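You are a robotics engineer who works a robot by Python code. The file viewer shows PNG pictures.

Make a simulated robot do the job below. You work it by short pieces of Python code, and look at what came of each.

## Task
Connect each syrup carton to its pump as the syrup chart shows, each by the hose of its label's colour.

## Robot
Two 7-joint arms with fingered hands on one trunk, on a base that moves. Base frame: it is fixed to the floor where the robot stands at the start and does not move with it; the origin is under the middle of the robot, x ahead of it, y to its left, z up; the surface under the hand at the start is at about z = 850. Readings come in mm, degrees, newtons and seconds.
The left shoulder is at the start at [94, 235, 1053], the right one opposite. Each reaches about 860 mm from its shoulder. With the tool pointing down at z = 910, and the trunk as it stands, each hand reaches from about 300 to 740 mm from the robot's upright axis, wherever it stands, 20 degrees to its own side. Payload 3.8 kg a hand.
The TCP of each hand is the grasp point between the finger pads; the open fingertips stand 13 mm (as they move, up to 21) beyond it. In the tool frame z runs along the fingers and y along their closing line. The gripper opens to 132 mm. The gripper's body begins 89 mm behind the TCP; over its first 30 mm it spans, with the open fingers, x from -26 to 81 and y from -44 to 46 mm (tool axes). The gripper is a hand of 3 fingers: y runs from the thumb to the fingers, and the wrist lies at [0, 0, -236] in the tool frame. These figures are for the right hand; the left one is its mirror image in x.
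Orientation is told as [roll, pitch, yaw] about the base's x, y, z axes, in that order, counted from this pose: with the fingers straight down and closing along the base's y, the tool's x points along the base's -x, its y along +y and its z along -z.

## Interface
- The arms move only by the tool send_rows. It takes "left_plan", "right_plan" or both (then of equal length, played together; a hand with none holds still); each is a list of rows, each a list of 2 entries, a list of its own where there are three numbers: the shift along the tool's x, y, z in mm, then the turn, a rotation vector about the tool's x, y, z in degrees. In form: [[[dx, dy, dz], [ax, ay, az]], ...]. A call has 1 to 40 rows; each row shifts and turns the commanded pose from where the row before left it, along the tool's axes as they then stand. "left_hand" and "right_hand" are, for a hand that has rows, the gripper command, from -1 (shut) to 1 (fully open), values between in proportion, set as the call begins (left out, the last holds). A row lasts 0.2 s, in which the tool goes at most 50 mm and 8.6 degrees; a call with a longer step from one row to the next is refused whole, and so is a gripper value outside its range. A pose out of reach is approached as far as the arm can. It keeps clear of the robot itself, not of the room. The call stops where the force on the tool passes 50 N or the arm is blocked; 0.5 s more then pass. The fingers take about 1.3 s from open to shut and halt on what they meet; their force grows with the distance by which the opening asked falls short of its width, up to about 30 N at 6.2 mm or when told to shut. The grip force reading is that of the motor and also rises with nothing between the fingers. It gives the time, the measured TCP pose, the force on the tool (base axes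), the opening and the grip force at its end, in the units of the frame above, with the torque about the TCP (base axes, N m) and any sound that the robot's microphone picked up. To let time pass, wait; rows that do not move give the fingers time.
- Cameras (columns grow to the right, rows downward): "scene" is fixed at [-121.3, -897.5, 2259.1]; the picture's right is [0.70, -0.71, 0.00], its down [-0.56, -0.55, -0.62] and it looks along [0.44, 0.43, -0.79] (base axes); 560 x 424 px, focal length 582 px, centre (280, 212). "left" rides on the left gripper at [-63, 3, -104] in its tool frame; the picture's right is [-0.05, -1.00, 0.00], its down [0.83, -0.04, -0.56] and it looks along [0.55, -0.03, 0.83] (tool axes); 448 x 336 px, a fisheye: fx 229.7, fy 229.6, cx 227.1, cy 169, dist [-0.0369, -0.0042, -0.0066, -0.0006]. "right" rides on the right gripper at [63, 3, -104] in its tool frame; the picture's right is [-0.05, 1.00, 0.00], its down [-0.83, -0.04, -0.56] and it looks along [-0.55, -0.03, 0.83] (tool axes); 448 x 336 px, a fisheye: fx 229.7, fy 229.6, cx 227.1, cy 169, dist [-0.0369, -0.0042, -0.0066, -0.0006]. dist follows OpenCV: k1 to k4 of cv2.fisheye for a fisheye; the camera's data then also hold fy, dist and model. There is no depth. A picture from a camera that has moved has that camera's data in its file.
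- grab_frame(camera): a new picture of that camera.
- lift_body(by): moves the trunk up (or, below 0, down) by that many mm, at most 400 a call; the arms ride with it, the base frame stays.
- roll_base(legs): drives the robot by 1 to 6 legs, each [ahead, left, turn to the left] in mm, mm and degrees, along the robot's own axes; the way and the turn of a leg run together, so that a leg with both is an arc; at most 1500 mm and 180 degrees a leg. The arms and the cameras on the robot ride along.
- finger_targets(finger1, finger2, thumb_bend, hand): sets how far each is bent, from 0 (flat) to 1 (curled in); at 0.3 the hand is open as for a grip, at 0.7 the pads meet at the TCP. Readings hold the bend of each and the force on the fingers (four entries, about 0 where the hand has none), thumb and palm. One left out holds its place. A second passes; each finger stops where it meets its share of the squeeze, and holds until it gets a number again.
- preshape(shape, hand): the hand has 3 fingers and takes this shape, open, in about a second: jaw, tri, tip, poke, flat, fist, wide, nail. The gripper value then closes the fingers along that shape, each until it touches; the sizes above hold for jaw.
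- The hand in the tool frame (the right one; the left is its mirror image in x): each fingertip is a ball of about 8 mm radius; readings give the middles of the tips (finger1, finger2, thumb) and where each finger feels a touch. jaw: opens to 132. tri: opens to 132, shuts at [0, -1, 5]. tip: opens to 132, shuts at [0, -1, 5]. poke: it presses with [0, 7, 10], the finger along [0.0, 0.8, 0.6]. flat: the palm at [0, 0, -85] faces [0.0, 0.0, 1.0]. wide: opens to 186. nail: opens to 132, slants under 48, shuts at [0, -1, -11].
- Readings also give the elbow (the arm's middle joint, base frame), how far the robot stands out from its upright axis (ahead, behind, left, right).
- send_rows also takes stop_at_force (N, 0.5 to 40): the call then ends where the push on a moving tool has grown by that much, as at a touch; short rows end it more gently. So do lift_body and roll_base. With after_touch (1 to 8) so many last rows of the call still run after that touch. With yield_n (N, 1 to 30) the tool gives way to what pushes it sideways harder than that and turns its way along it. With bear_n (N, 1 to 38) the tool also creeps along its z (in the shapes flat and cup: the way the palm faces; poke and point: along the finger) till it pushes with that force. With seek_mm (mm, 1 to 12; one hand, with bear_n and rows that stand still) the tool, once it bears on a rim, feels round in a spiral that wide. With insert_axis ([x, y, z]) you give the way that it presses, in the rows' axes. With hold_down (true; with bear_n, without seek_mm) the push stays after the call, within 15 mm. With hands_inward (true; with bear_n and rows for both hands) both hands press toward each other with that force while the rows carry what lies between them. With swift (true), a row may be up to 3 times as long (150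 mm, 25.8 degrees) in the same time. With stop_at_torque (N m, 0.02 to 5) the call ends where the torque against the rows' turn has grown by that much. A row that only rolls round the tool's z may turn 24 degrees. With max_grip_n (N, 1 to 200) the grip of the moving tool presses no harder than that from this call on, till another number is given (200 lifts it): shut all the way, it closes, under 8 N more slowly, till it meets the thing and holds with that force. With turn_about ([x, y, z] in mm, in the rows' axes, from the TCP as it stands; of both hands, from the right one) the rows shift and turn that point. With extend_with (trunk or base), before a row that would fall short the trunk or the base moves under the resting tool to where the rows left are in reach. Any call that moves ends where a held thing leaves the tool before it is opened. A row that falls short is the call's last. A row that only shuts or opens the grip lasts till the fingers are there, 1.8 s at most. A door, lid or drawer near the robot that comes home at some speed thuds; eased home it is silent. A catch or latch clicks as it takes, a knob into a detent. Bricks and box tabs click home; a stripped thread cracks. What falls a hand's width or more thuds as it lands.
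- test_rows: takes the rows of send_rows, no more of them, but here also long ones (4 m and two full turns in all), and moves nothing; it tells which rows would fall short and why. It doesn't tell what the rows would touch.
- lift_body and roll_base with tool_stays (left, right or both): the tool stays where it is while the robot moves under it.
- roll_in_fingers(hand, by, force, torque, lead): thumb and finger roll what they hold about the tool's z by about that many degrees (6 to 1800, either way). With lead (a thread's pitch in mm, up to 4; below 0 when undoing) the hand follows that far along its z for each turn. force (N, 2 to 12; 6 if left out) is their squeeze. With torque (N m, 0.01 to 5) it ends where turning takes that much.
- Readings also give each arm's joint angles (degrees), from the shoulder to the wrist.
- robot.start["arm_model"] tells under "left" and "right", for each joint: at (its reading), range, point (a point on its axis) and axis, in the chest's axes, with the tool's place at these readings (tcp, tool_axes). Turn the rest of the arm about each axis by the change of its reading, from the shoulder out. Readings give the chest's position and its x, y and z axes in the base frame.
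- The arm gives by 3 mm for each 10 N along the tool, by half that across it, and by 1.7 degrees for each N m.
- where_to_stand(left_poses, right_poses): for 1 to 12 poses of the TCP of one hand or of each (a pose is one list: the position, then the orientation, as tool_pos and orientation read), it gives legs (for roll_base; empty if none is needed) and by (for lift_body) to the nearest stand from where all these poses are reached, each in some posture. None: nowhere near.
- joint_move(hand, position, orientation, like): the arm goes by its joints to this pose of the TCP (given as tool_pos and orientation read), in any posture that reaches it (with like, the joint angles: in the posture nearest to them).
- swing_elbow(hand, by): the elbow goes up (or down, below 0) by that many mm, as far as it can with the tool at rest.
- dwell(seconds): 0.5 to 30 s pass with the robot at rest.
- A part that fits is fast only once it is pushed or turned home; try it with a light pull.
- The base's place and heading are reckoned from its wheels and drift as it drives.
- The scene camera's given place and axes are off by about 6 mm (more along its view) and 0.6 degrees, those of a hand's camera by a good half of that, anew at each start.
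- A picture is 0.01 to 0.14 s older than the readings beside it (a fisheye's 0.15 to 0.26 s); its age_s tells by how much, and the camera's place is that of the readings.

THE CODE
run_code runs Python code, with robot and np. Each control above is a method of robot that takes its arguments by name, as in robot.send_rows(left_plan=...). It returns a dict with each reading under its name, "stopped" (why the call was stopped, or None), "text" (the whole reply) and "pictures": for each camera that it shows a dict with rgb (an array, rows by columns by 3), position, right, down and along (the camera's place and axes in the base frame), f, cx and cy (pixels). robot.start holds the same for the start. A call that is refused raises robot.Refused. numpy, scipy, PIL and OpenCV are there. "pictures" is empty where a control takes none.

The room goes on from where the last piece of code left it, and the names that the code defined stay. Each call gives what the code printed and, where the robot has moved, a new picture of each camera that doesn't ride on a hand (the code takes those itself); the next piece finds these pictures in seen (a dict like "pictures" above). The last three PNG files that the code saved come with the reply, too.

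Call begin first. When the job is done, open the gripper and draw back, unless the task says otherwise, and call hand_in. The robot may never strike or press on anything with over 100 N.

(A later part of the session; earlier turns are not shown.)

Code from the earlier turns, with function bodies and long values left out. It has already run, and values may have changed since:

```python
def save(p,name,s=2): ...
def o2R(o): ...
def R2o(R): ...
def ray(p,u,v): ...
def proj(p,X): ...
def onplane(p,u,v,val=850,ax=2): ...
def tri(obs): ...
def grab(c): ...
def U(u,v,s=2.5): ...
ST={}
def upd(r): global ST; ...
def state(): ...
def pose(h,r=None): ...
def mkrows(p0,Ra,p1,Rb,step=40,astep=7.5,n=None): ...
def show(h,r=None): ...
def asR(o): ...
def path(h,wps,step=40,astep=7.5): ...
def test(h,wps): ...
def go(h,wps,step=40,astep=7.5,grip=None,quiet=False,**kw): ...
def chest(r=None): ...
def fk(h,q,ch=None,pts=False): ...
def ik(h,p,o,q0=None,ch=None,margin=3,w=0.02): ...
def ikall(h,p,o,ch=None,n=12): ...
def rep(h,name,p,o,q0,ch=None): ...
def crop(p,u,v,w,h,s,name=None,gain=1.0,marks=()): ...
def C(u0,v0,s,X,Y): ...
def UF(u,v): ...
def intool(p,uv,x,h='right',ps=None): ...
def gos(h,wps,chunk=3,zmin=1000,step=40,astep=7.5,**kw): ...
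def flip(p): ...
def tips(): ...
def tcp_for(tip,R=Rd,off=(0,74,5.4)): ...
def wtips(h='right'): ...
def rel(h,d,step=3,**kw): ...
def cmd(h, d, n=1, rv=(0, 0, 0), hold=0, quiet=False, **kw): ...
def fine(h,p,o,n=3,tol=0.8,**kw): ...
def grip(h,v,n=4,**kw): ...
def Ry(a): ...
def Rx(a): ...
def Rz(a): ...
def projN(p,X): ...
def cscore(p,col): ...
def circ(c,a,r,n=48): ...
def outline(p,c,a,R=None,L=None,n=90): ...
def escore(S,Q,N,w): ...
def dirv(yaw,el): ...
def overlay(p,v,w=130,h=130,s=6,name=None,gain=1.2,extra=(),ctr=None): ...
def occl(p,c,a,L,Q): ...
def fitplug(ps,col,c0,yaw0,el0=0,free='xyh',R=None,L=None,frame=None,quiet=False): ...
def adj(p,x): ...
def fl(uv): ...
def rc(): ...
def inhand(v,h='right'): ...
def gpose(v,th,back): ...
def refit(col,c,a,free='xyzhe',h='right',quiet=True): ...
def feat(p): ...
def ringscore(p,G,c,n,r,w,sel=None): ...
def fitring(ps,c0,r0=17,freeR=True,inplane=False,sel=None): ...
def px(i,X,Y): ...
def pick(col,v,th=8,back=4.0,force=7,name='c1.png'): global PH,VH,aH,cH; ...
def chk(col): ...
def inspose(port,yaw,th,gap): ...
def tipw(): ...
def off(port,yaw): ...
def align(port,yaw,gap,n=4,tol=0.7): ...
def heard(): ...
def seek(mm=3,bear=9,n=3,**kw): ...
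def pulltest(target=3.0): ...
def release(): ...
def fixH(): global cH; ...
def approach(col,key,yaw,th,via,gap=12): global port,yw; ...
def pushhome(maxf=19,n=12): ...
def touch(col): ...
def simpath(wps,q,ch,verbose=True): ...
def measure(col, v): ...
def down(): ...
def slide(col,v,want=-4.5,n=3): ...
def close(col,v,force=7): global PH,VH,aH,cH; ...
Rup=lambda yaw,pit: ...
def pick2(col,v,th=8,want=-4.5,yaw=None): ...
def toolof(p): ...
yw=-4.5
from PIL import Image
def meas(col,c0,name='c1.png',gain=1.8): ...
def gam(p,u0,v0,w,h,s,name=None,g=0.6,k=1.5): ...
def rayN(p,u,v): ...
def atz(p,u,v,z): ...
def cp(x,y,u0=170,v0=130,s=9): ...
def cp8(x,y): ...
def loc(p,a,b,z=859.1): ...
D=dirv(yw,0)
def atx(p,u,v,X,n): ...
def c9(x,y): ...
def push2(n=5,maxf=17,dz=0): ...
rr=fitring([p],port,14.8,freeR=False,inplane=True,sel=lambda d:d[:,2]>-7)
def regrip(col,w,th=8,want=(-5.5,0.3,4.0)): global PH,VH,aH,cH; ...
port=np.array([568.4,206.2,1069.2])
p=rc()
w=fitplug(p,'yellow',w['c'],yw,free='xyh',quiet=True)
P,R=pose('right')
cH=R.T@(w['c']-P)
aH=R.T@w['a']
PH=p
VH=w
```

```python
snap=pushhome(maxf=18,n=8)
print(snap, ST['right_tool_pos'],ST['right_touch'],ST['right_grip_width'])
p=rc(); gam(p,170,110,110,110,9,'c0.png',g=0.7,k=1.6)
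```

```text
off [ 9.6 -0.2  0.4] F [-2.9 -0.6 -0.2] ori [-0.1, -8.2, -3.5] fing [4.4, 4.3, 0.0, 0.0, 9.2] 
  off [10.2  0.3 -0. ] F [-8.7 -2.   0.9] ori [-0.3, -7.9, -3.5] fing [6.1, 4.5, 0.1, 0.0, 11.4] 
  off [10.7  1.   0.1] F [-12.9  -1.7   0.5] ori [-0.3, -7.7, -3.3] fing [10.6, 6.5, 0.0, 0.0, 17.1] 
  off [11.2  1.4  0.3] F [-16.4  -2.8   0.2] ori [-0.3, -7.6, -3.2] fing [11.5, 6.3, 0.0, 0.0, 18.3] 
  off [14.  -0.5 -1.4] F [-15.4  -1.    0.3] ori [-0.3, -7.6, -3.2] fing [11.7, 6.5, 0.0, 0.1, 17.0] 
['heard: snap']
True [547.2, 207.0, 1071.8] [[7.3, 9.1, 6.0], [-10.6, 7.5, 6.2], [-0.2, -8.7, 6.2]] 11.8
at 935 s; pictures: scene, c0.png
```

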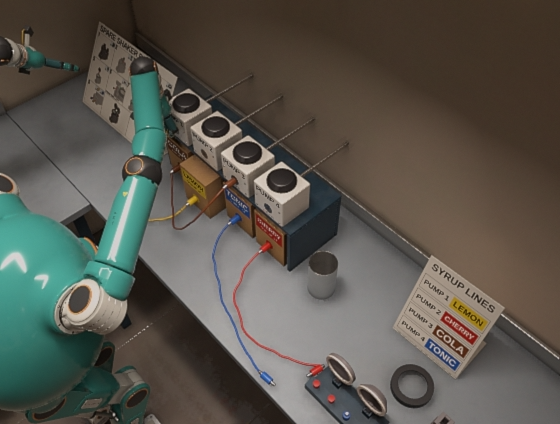

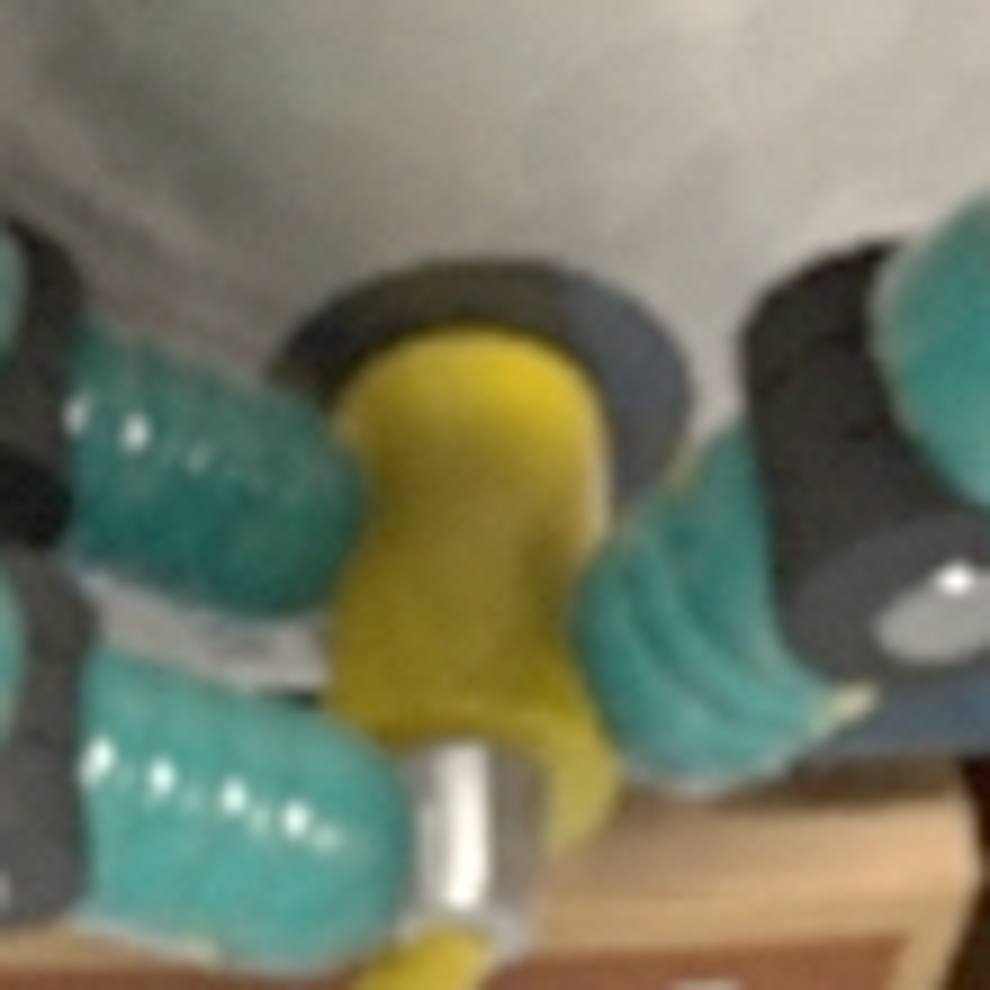

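```python
cmd('right',D*1.0,n=1,hold=3); heard()
pulltest()
release()
def bright(p,name,s=2.5,g=0.7,k=1.2):
    Image.fromarray(np.clip((p['rgb']/255.)**g*255*k,0,255).astype(np.uint8)).resize((int(448*s),int(336*s)),Image.LANCZOS).save(name)
p=rc(); bright(p,'c0.png')
```

```text
right t 935.9 pos [547.5, 207.2, 1072.0] ori [-0.3, -7.5, -3.2] F [-19.2, -2.6, 0.7] M [-0.04, 0.14, 0.03] w 11.8 gf 17.7 J [136.9, 5.3, -74.9, 28.1, 97.9, -99.6, -34.5] elb [323.9, -4.2, 1228.8]  
   mean F [-18.12, -2.41, 0.15] fing [12.9, 6.0, 0.0, 0.1, 18.0, 0.1] 
  pull -13.5 N depth 14.0;  pull -10.4 N depth 13.9;  pull -6.6 N depth 13.8;  pull -3.1 N depth 13.0;  pull -1.5 N depth 12.9;  pull 3.2 N depth 12.7;
right t 945.0 pos [545.8, 207.4, 1072.3] ori [0.0, -8.6, -3.6] F [-0.4, -0.2, -0.5] M [-0.02, -0.01, -0.03] w 33.6 gf 0.1 J [136.2, 8.4, -74.4, 35.2, 97.4, -98.7, -30.2] elb [333.0, -17.2, 1232.0]  
   tips [[11.4, 24.8, 5.2], [-12.4, 24.7, 5.0], [0.1, -25.1, 3.5]] [0.1, 0.0, 0.0, 0.0, 0.0, 0.1]
right t 948.1 pos [511.6, 210.8, 1116.6] ori [-0.2, -8.5, -3.5] F [-0.2, -0.1, 0.0] M [-0.02, -0.02, 0.0] w 33.6 gf 0.0 J [139.7, 11.2, -71.2, 41.6, 98.8, -103.0, -24.7] elb [327.7, -31.1, 1256.7]  
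   mean F None fing [0.0, 0.1, 0.1, 0.0, 0.0, 0.0]
at 948 s; pictures: scene, c0.png
```

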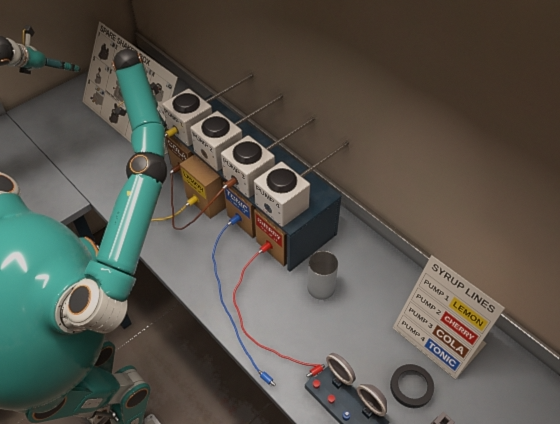

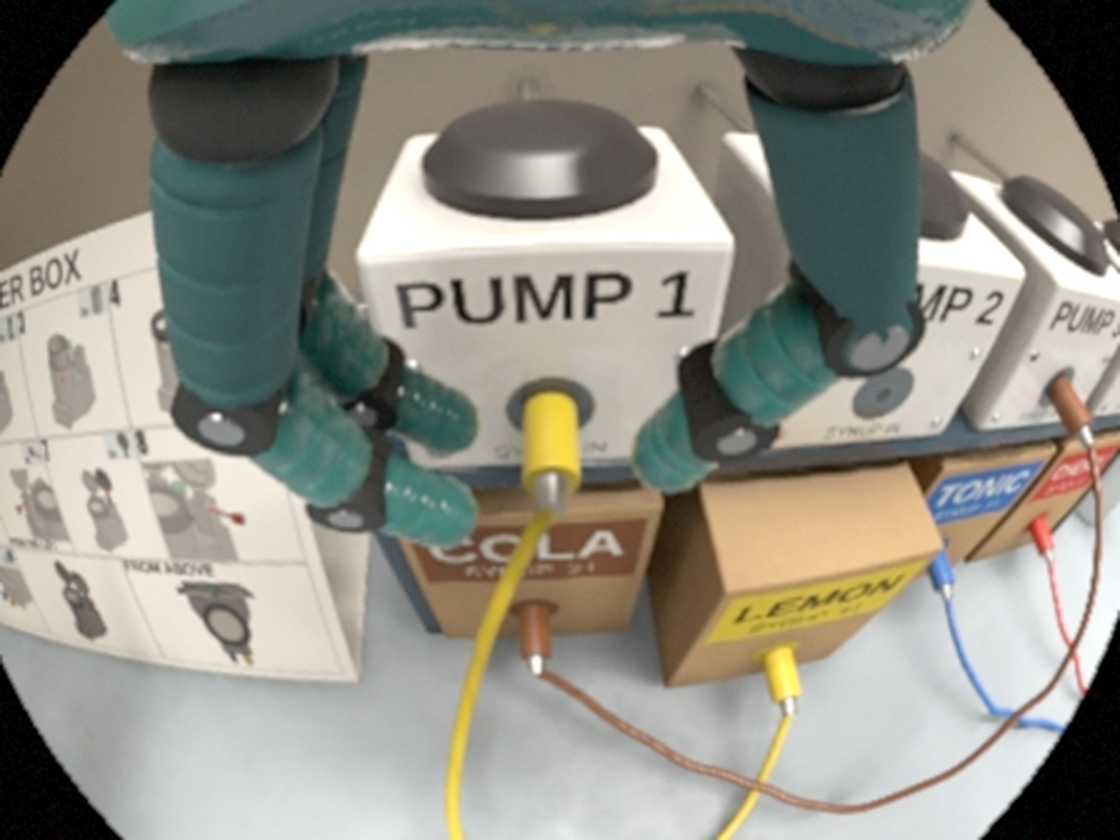

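```python
o=[0,-8,-4.5]
wps=[([470,200,1160],o),([420,120,1185],o),([400,0,1190],o),([400,-130,1190],o)]
test('right',wps)
gos('right',wps,zmin=1000,step=30,chunk=4)
r=robot.roll_base(legs=[[-45,0,0],[0,-290,0]]); upd(r); print(r['stopped'],ST['robot x, y, heading'])
r=robot.lift_body(by=-60); upd(r); show('right'); print(ST['chest position'],ST['left_tool_pos'])
p=rc(); save(p,'c0.png',2.5)
```

```text
every row is in reach
right fingertips at the last pose, as now bent (base frame): [[392.0, -105.0, 1182.0], [415.0, -107.0, 1185.0], [399.0, -157.0, 1184.0]]
right t 954.0 pos [400.6, -132.0, 1188.7] ori [0.0, -7.9, -4.7] F [0.3, 1.0, -0.6] M [0.02, -0.03, -0.01] w 33.6 gf 0.1 J [142.0, 77.1, -72.3, 104.4, 120.6, -109.2, -21.2] elb [240.6, -367.9, 1292.2]  
None [-66.7, -221.9, -1.0]
right t 959.0 pos [347.1, -426.1, 1130.8] ori [0.2, -7.8, -4.9] F [-0.5, 0.5, -0.2] M [-0.02, -0.03, 0.01] w 33.6 gf 0.1 J [142.8, 77.1, -61.0, 106.3, 120.5, -115.3, -15.5] elb [220.0, -664.5, 1212.3]  
[-16.4, -219.6, 1047.9] [366.1, 243.8, 1150.6]
at 959 s; pictures: scene, c0.png
```

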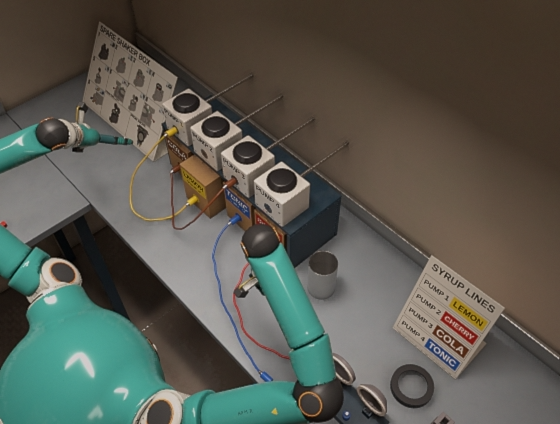

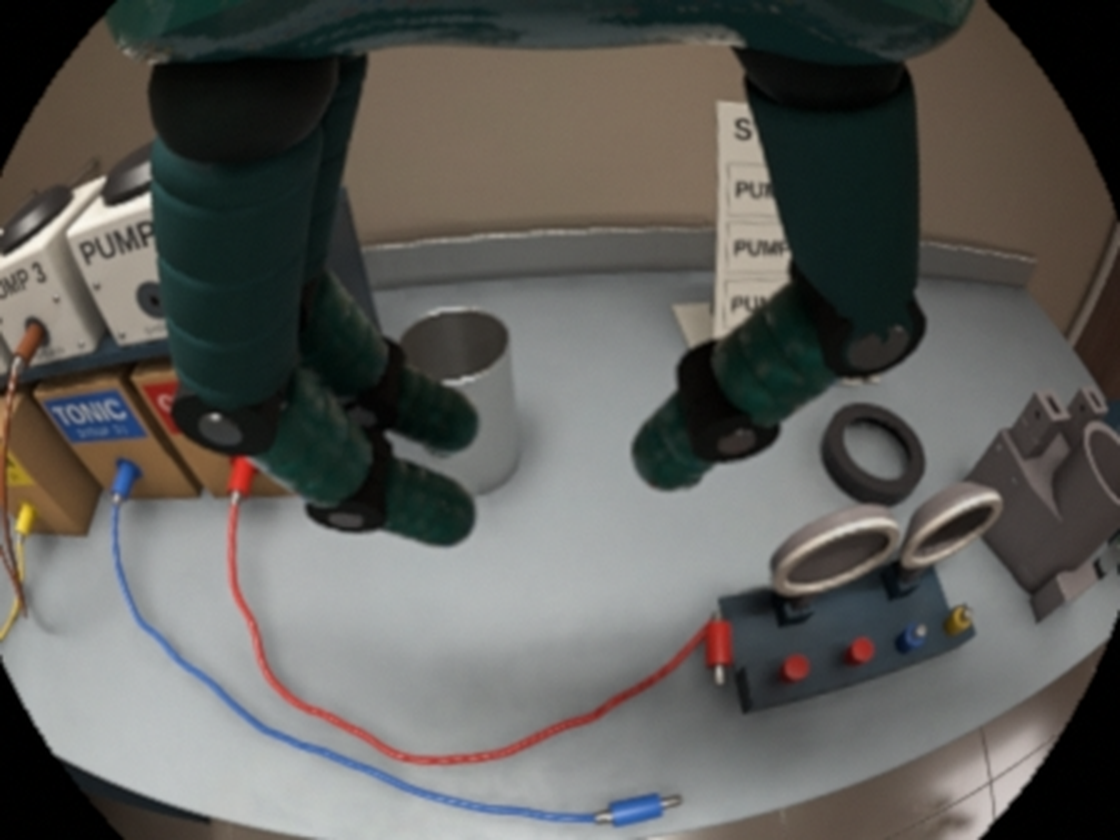

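```python
for q in [(718,643),(700,638),(660,675),(595,715),(520,745),(430,762),(370,740),(280,690),(245,610),(235,510)]:
    print(q,atz(p,q[0]/2.5-0.3,q[1]/2.5-0.3,854))
print('blue',loc(p,(612,815),(660,805)))
for q in [(560,836),(900,712),(1000,676),(60,758)]: print('edge',atz(p,q[0]/2.5,q[1]/2.5,851))
A=atz(p,630/2.5,695/2.5,854); B=atz(p,560/2.5,728/2.5,854); d=A-B; hd=np.degrees(np.arctan2(d[1],d[0])); c=(A+B)/2; print(c,hd)
wps=[([c[0],c[1]+5,1020],[0,0,hd]),([c[0],c[1],915],[0,0,hd])]
test('right',wps)
gos('right',wps,zmin=1000,step=25,astep=6,chunk=4)
p=rc(); save(p,'c0.png',2.5)
```

```text
(718, 643) [ 376.8 -541.8  854. ]
(700, 638) [ 383.4 -530.1  854. ]
(660, 675) [ 362.6 -496.7  854. ]
(595, 715) [ 342.8 -449.3  854. ]
(520, 745) [ 328.9 -399.1  854. ]
(430, 762) [ 321.6 -340.2  854. ]
(370, 740) [ 338.2 -300.5  854. ]
(280, 690) [ 374.4 -232.5  854. ]
(245, 610) [ 439.4 -196.7  854. ]
(235, 510) [ 535.1 -171.2  854. ]
blue (array([ 272. , -448.2,  859.1]), array([ 272.3, -478.2,  859.1]), np.float64(-89.24385072547395), np.float64(29.99468754548848))
edge [ 262.2 -415.5  851. ]
edge [ 280.7 -668.2  851. ]
edge [ 265.6 -781.9  851. ]
edge [277.2  12.9 851. ]
[ 344.3 -450.4  854. ] -72.56139435478032
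every row is in reach
right fingertips at the last pose, as now bent (base frame): [[364.0, -432.0, 909.0], [372.0, -455.0, 909.0], [319.0, -459.0, 910.0]]
right t 964.6 pos [345.0, -452.4, 913.0] ori [0.0, 0.0, -72.4] F [-0.3, -0.5, -0.6] M [0.04, -0.02, -0.02] w 33.6 gf 0.1 J [126.6, 87.7, -81.5, 127.0, 108.6, -87.6, 48.0] elb [195.7, -712.8, 1153.6]
at 965 s; pictures: scene, c0.png
```

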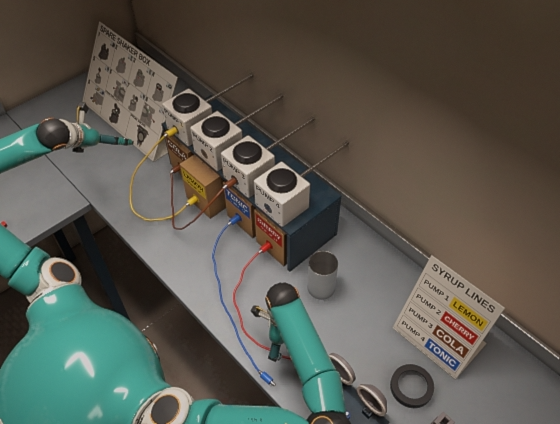

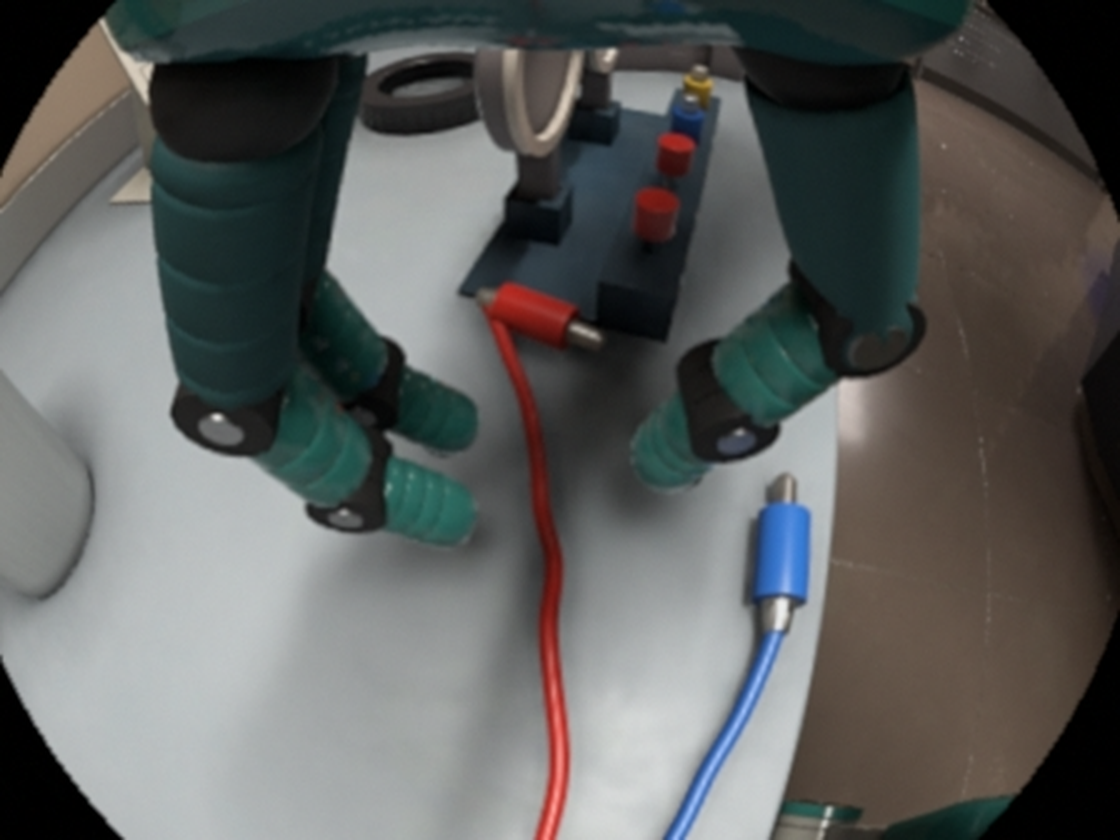

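```python
pts=[atz(p,q[0]/2.5-0.3,q[1]/2.5-0.3,854) for q in [(540,490),(548,535),(554,570),(548,630),(550,680)]]
for q in pts: print(q)
c=np.mean(pts[1:4],0); d=pts[1]-pts[3]; hd2=np.degrees(np.arctan2(d[1],d[0])); print(c,hd2)
grip('right',-0.6,3)
fine('right',np.array([c[0],c[1],873]),[0,0,hd2],n=2,step=8,stop_at_force=3)
down()
p=rc(); save(p,'c0.png',2.5); print(wtips())
```

```text
[ 355.6 -469.9  854. ]
[ 349.1 -455.4  854. ]
[ 344.4 -444.6  854. ]
[ 341.4 -425.9  854. ]
[ 337.  -411.3  854. ]
[ 345. -442.  854.] -75.26582799071996
right t 965.6 pos [344.9, -452.6, 913.2] ori [0.0, 0.0, -72.4] F [-0.1, -0.5, -0.5] M [0.0, 0.02, -0.06] w 26.6 gf 0.1 J [126.6, 87.7, -81.5, 127.0, 108.6, -87.6, 48.0] elb [194.8, -712.0, 1155.6]  
   tips [[11.9, 21.1, 5.5], [-11.7, 21.3, 4.5], [0.9, -22.5, 4.0]] [0.0, 0.0, 0.1, 0.1, 0.0, 0.0]
right t 968.3 pos [346.2, -441.4, 872.7] ori [0.2, 0.2, -75.3] F [0.6, 1.0, -0.1] M [0.0, 0.01, 0.0] w 26.5 gf 0.1 J [125.3, 85.3, -86.6, 128.5, 103.6, -81.7, 53.5] elb [207.1, -704.1, 1144.0]  
down z 864.2 [0.22, -0.33, 1.17]
[[ 364.1 -424.7  858.9]
 [ 370.3 -447.5  859.8]
 [ 324.7 -446.4  860.1]]
at 971 s; pictures: scene, c0.png
```

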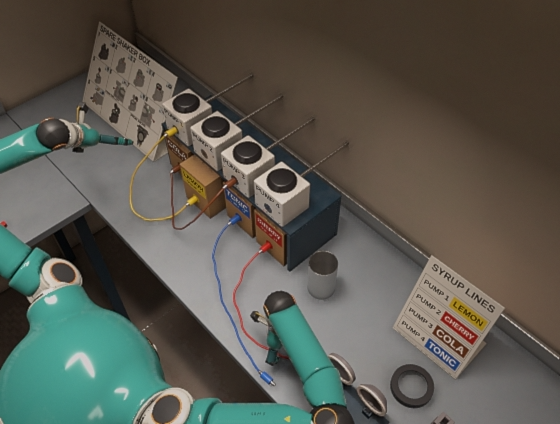

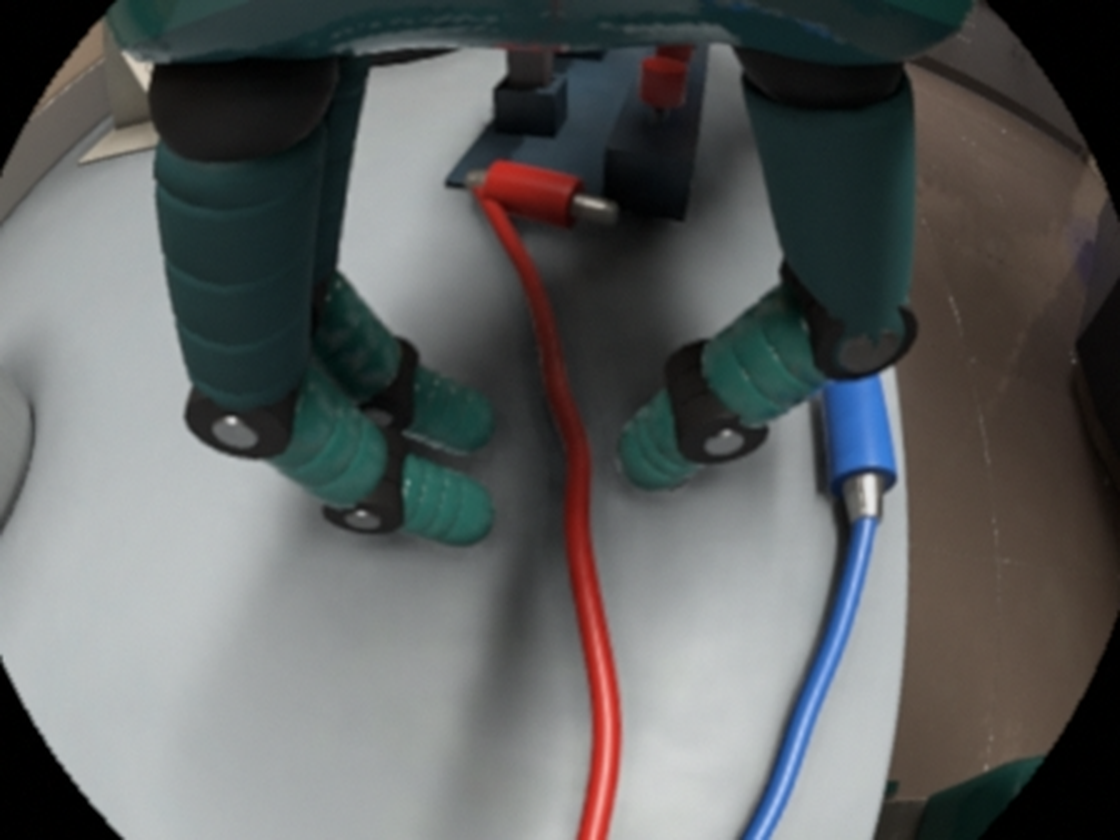

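```python
cmd('right',(0,0,0),n=1,hold=9,max_grip_n=7,right_hand=-1)
print(ST['right_grip_width'],ST['right_touch'])
p=rc(); save(p,'c0.png',2)
P,R=pose('right')
go('right',[(P+[2,2,5],[0,0,-76]),(P+[35,25,8],[0,0,-88])],step=6,astep=3,stop_at_force=5)
p=rc(); save(p,'c1.png',2)
```

```text
right t 973.2 pos [346.5, -442.4, 865.1] ori [0.2, 0.2, -75.3] F [-1.0, -0.3, 3.1] M [-0.04, 0.01, 0.05] w 0.0 gf 7.5 J [124.4, 85.0, -86.9, 128.6, 102.6, -81.0, 53.6] elb [213.6, -704.7, 1137.2]  
   mean F [0.13, 0.03, 2.23] fing [0.1, 0.1, 0.1, 0.0, 1.7, 0.0] 
0.0 [None, None, [-0.9, -11.5, 16.0]]
right t 975.5 pos [381.7, -416.6, 872.4] ori [-0.1, -0.1, -88.2] F [0.1, -0.9, 0.9] M [-0.03, 0.01, 0.01] w 0.0 gf 7.0 J [125.3, 77.5, -86.6, 120.3, 103.4, -82.6, 66.0] elb [244.9, -679.3, 1139.7]
at 975 s; pictures: scene, c0.png, c1.png
```

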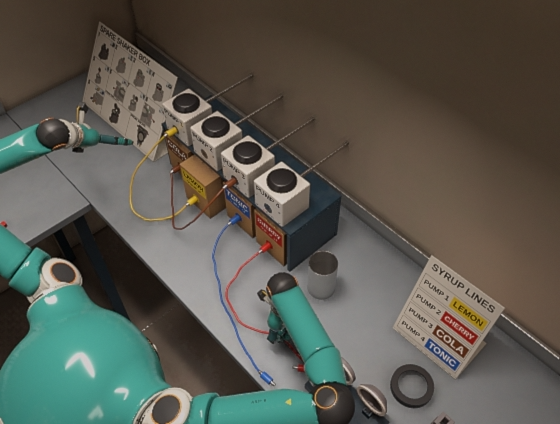

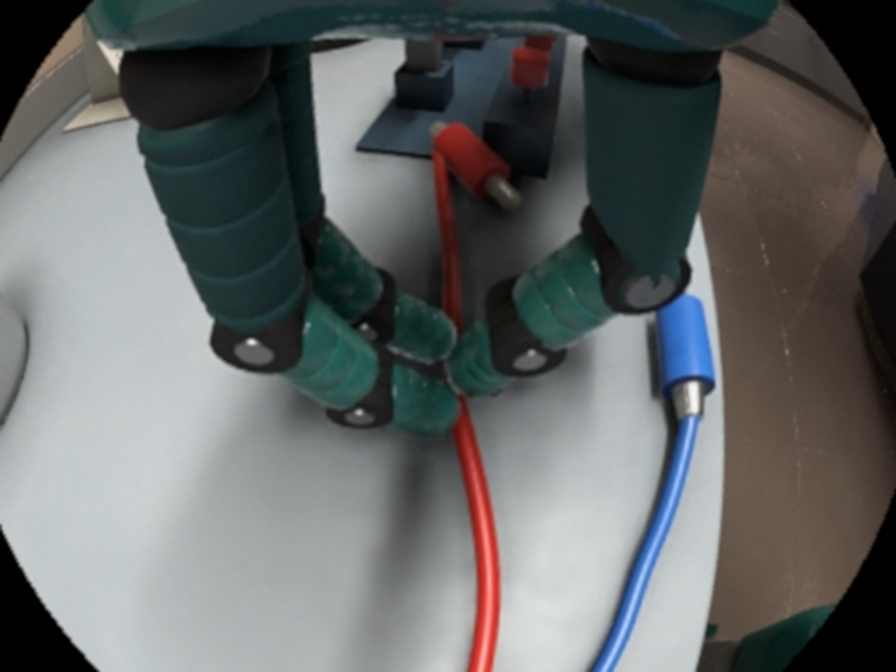

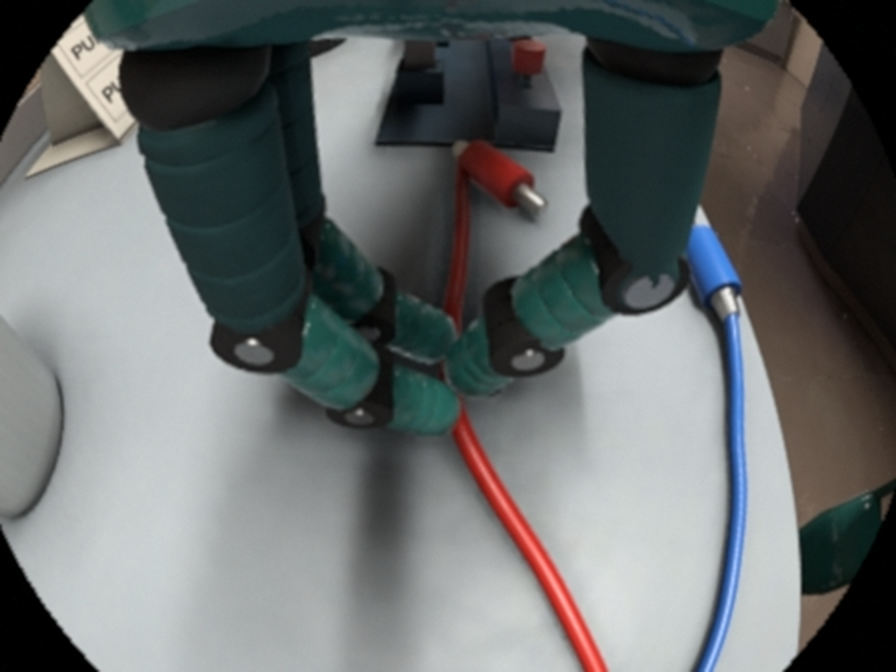

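```python
P,R=pose('right')
go('right',[(P+[35,45,0],[0,0,-105])],step=6,astep=3,stop_at_force=5)
p=rc(); save(p,'c1.png',2.5)
```

```text
right t 978.2 pos [418.0, -370.4, 872.1] ori [0.5, 0.0, -104.9] F [-0.4, 0.2, -0.1] M [-0.03, 0.05, 0.04] w 0.0 gf 7.1 J [125.9, 67.1, -87.6, 110.8, 102.8, -81.8, 83.5] elb [279.1, -634.4, 1142.9]
at 978 s; pictures: scene, c1.png
```

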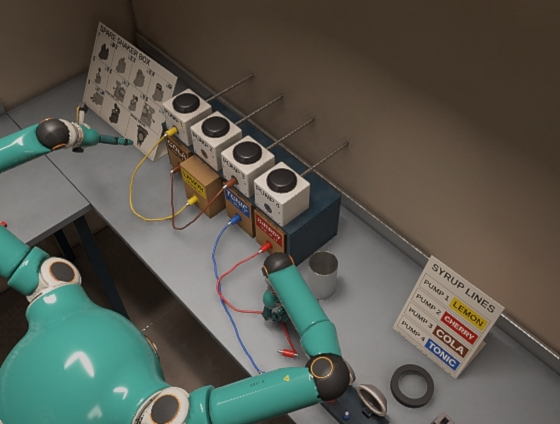

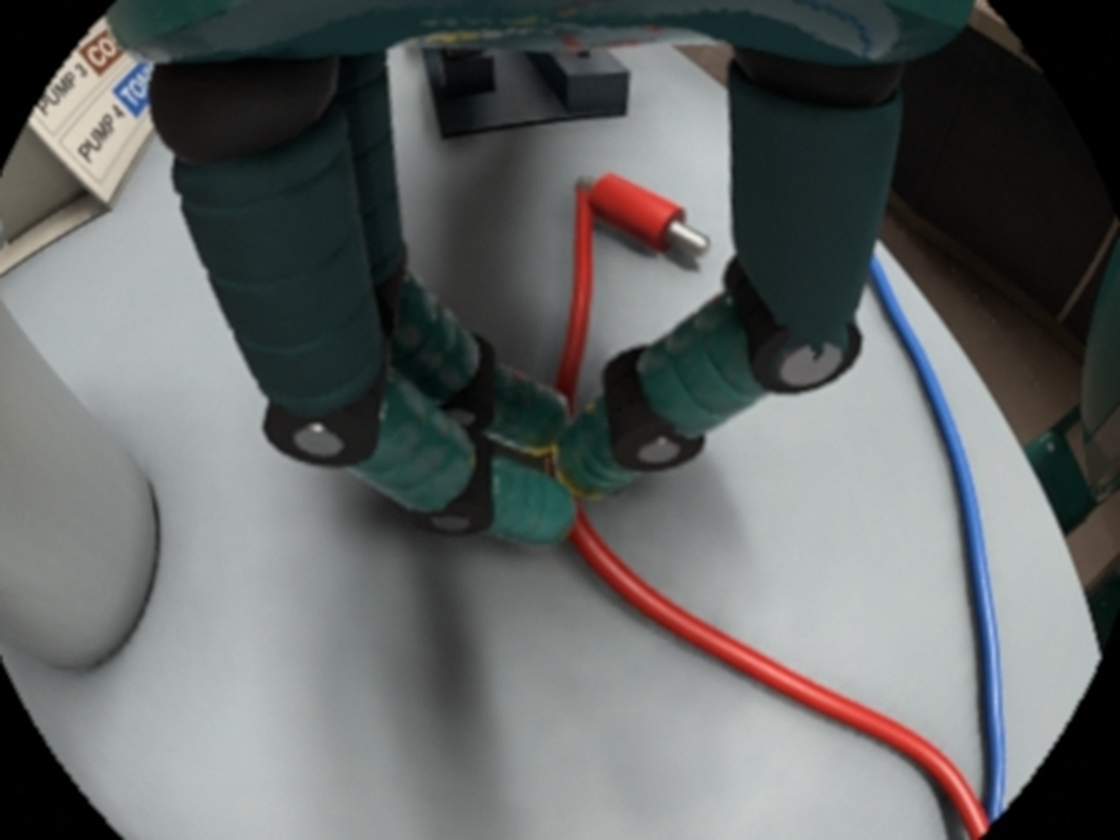

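```python
P,R=pose('right')
go('right',[(P+[0,-10,30],[0,0,-98]),(P+[0,-15,60],[0,0,-90])],step=5,astep=3,stop_at_force=5)
p=rc(); save(p,'c1.png',2.5)
s=grab('scene'); crop(s,280,330,160,140,6,'c0.png')
```

```text
right t 981.6 pos [417.6, -387.1, 932.4] ori [0.0, 0.2, -90.2] F [0.3, 0.3, 0.4] M [0.01, -0.03, 0.01] w 0.0 gf 7.0 J [129.3, 70.4, -82.4, 108.5, 108.4, -89.5, 65.3] elb [269.8, -645.8, 1164.1]  
crop origin 200 260 scale 6
at 982 s; pictures: scene, c1.png, c0.png
```

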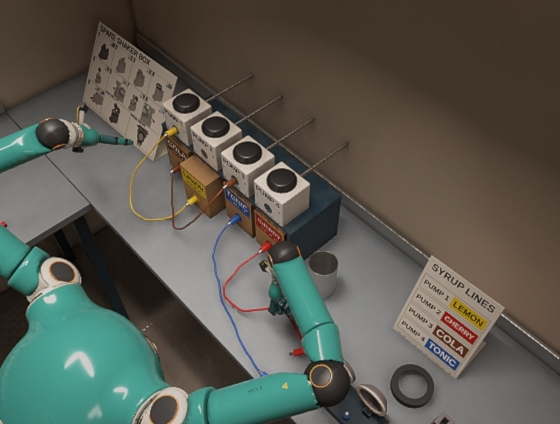

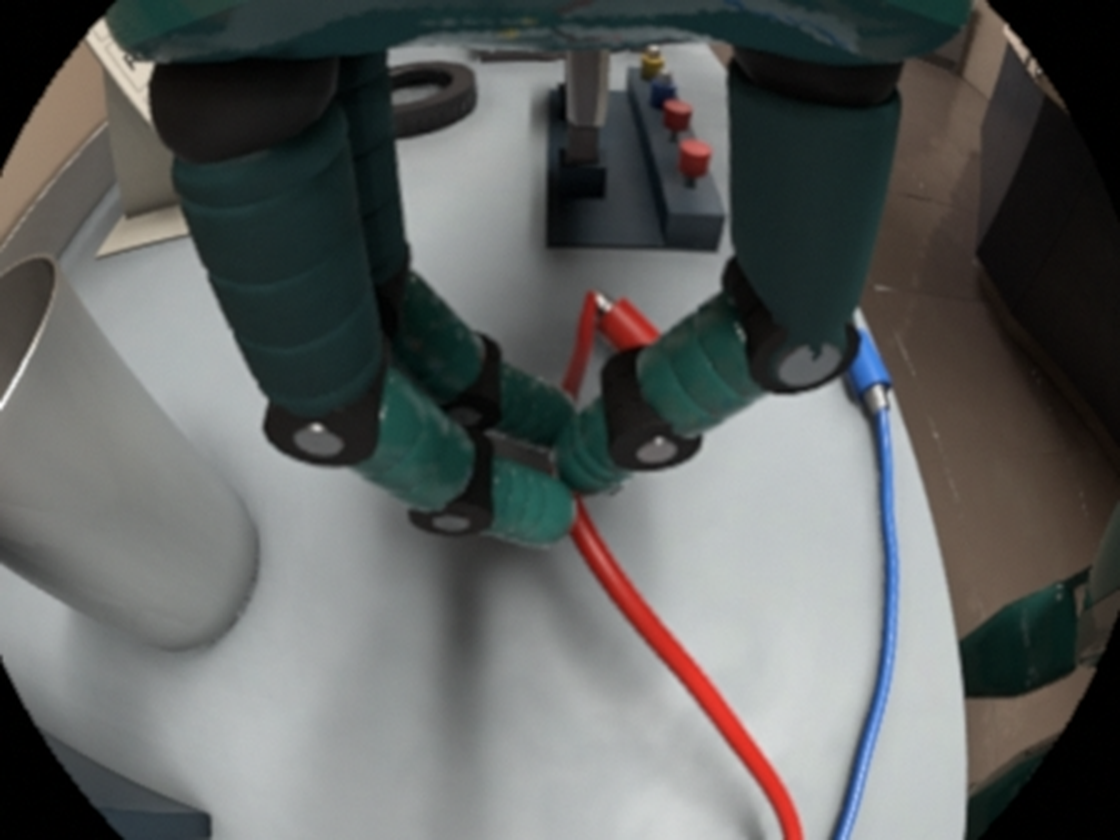

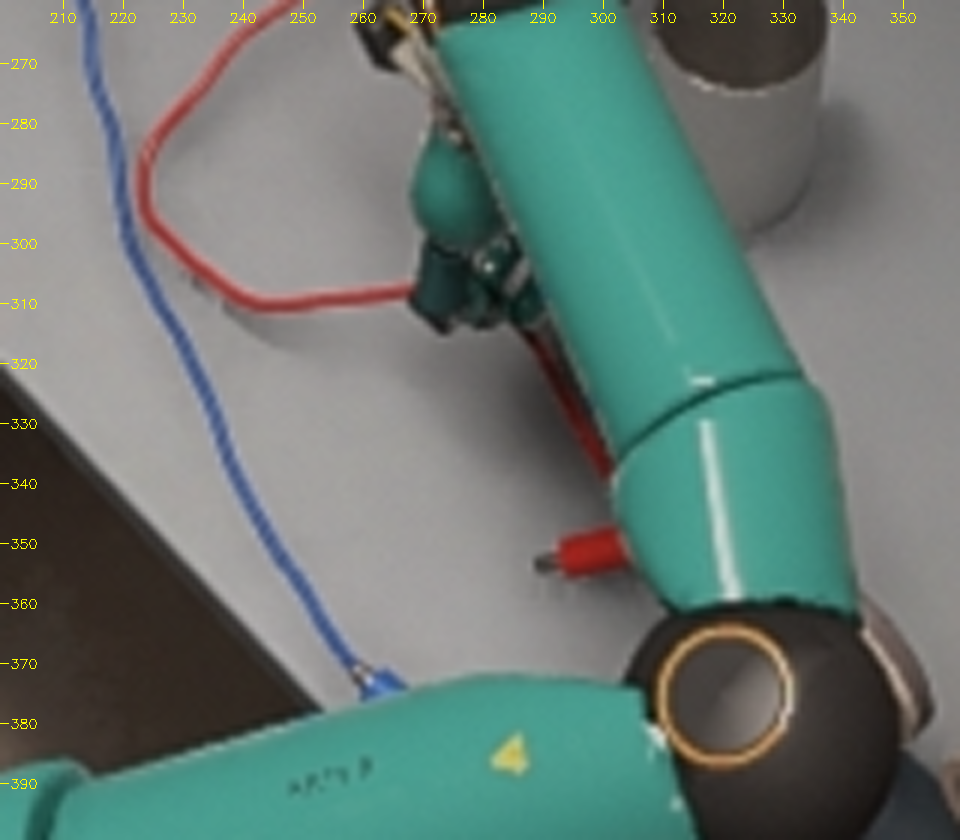

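```python
P,R=pose('right')
go('right',[(P+[-5,0,55],[0,0,-90])],step=5,astep=3,stop_at_force=5)
p=rc(); save(p,'c1.png',2.5)
s=grab('scene'); crop(s,280,330,160,140,6,'c0.png')
```

```text
right t 984.7 pos [412.9, -386.4, 987.5] ori [-0.3, -0.2, -89.6] F [-0.6, 0.0, -0.1] M [0.04, -0.02, 0.01] w 0.0 gf 7.4 J [134.9, 70.2, -80.5, 104.9, 113.5, -95.9, 63.9] elb [264.4, -641.2, 1185.3]  
crop origin 200 260 scale 6
at 985 s; pictures: scene, c1.png, c0.png
```

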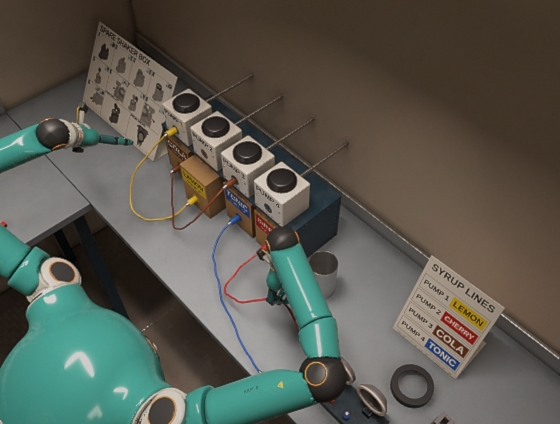

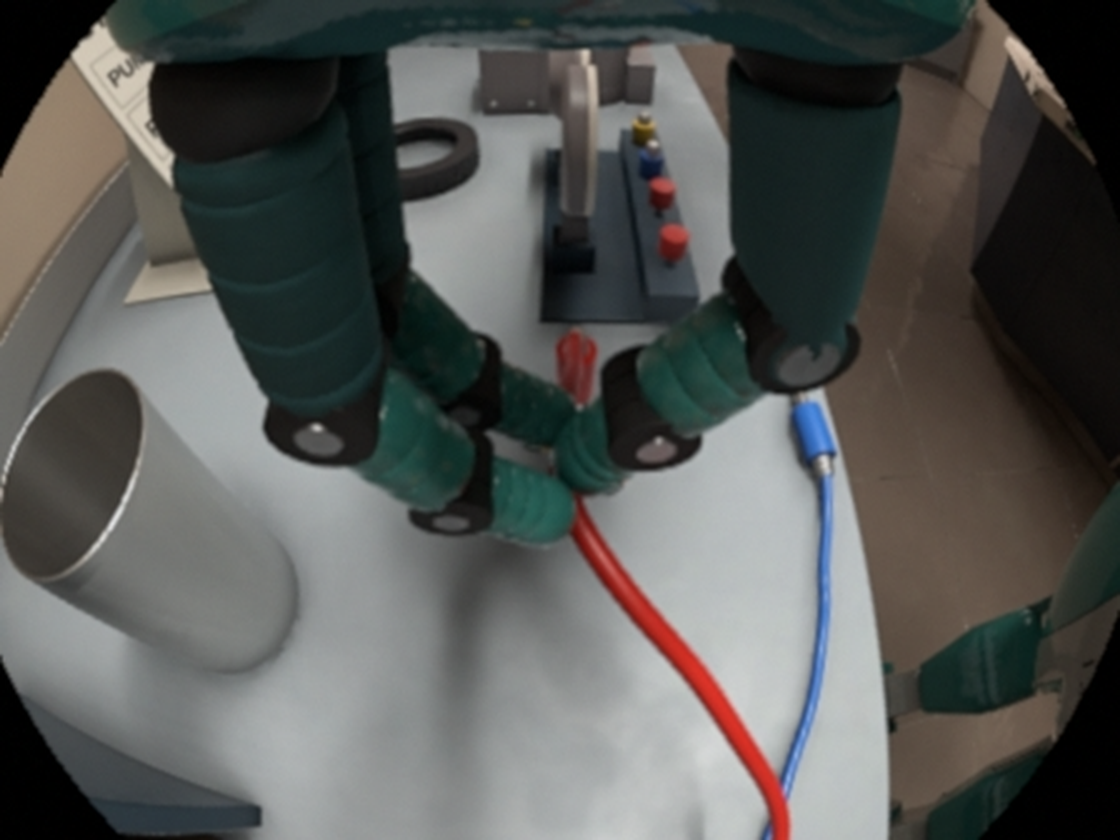

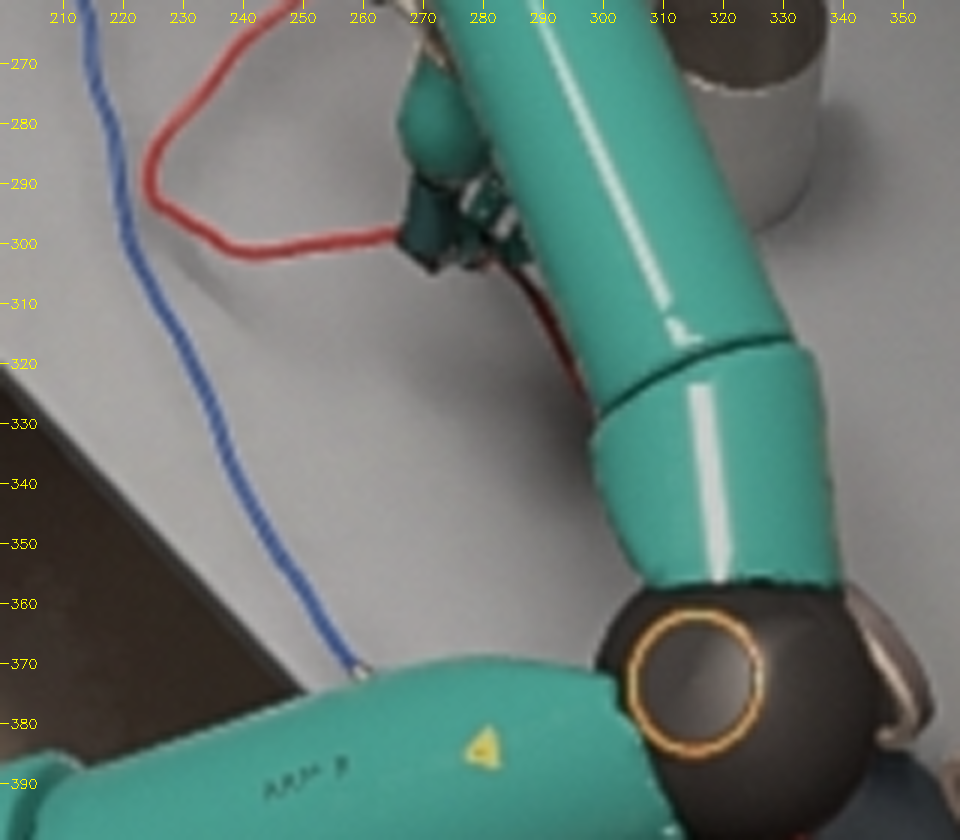

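```python
gam(p,200,115,60,60,14,'c0.png',g=0.8,k=1.2)
for dist in (215,234,250):
    print(dist, np.array(p['position'])+rayN(p,577/2.5,352/2.5)*dist)
P,R=pose('right')
go('right',[([400,-438,990],[0,0,-62])],step=5,astep=2,stop_at_force=5)
r=robot.dwell(seconds=1.0); upd(r)
p=rc(); save(p,'c1.png',2.5)
s=grab('scene'); crop(s,290,340,160,140,6,'c2.png')
```

```text
215 [ 400.1 -460.8  931.1]
234 [ 398.6 -473.   916.7]
250 [ 397.3 -483.3  904.5]
right t 988.6 pos [398.0, -437.8, 989.4] ori [0.0, 0.1, -62.2] F [0.2, -0.3, 0.0] M [0.03, -0.03, -0.01] w 0.0 gf 7.0 J [132.5, 79.1, -77.6, 109.1, 113.3, -98.0, 32.3] elb [229.5, -677.7, 1173.3]  
crop origin 210 270 scale 6
at 990 s; pictures: scene, c0.png, c1.png, c2.png
```

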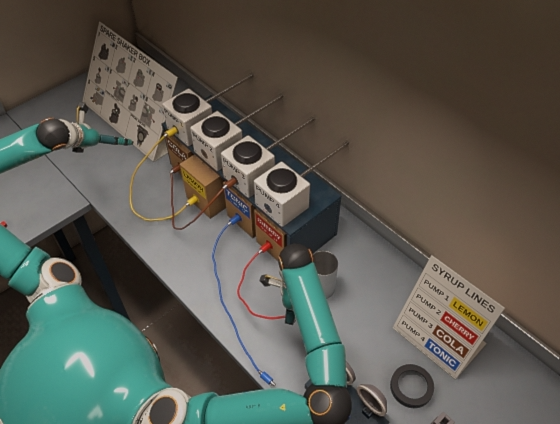

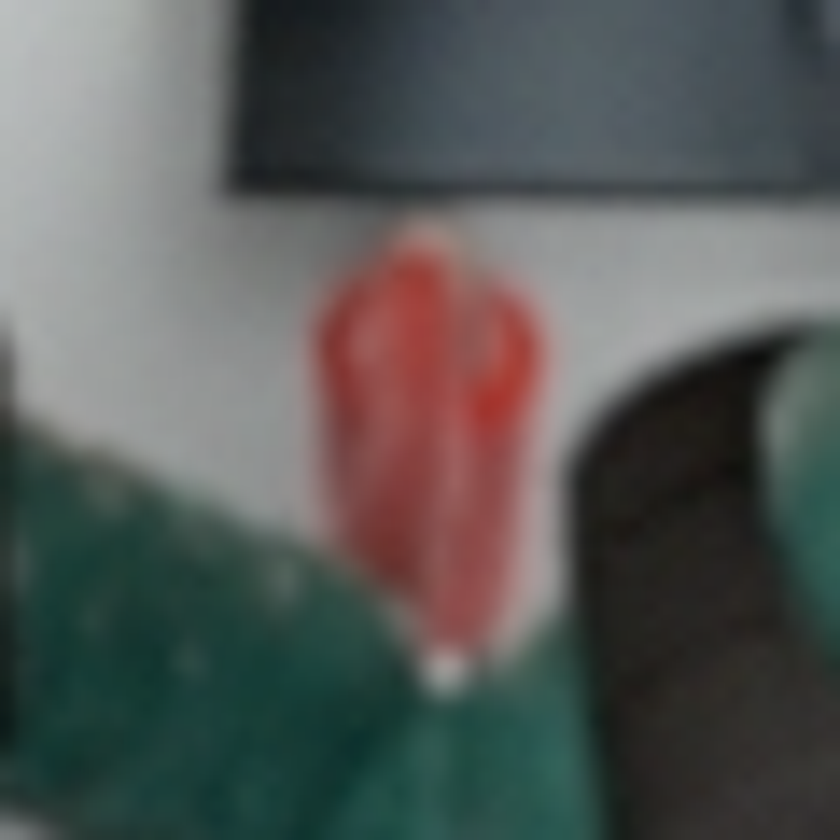

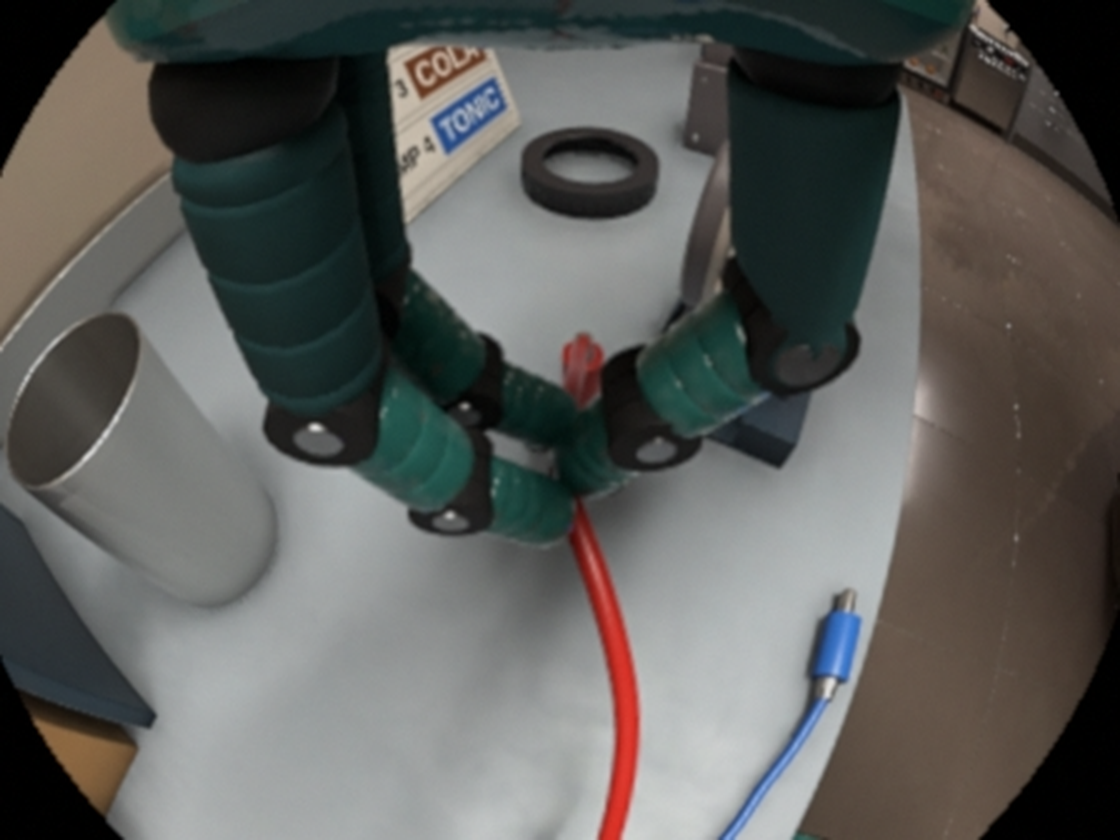

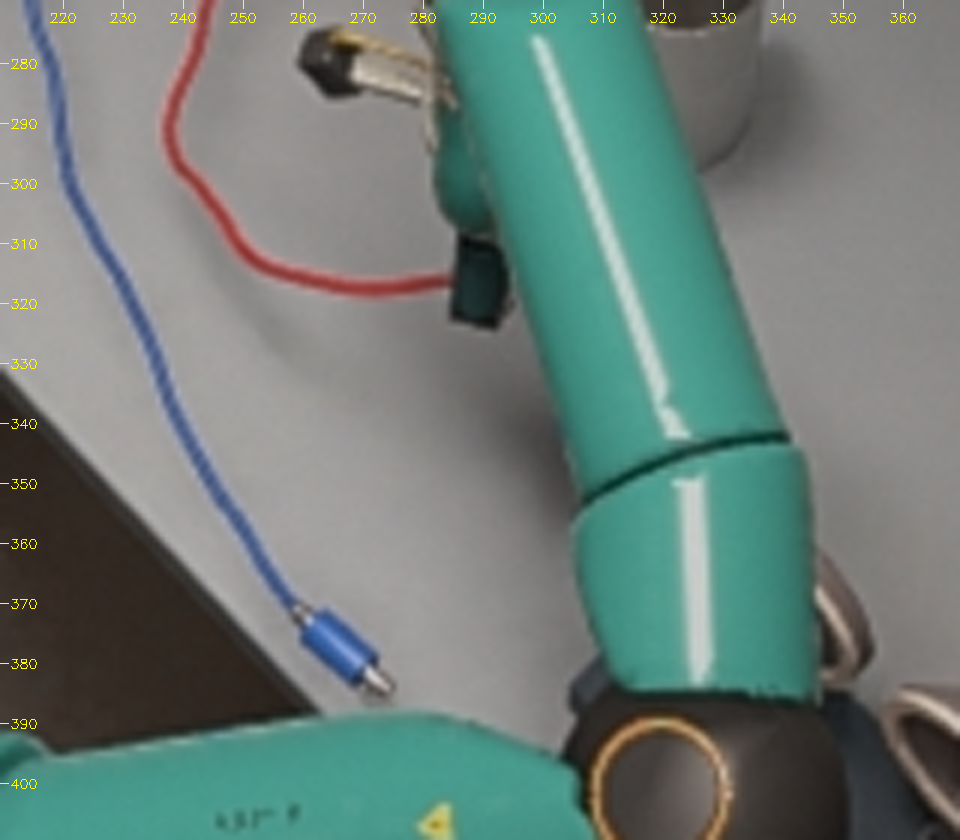

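```python
P,R=pose('right'); H=dirv(-62,0); o=[0,0,-62]
go('right',[(P-H*6+[0,0,-22],o),(P-H*22+[0,0,-38],o),(P-H*45+[0,0,-58],o)],step=4,stop_at_force=5)
p=rc(); save(p,'c1.png',2.5)
```

```text
right t 994.0 pos [377.1, -398.0, 930.8] ori [0.0, 0.1, -61.7] F [0.1, -0.3, 0.4] M [-0.03, -0.02, -0.04] w 0.0 gf 7.0 J [128.5, 75.4, -80.0, 117.5, 109.3, -89.8, 41.2] elb [248.0, -665.3, 1159.4]
at 994 s; pictures: scene, c1.png
```

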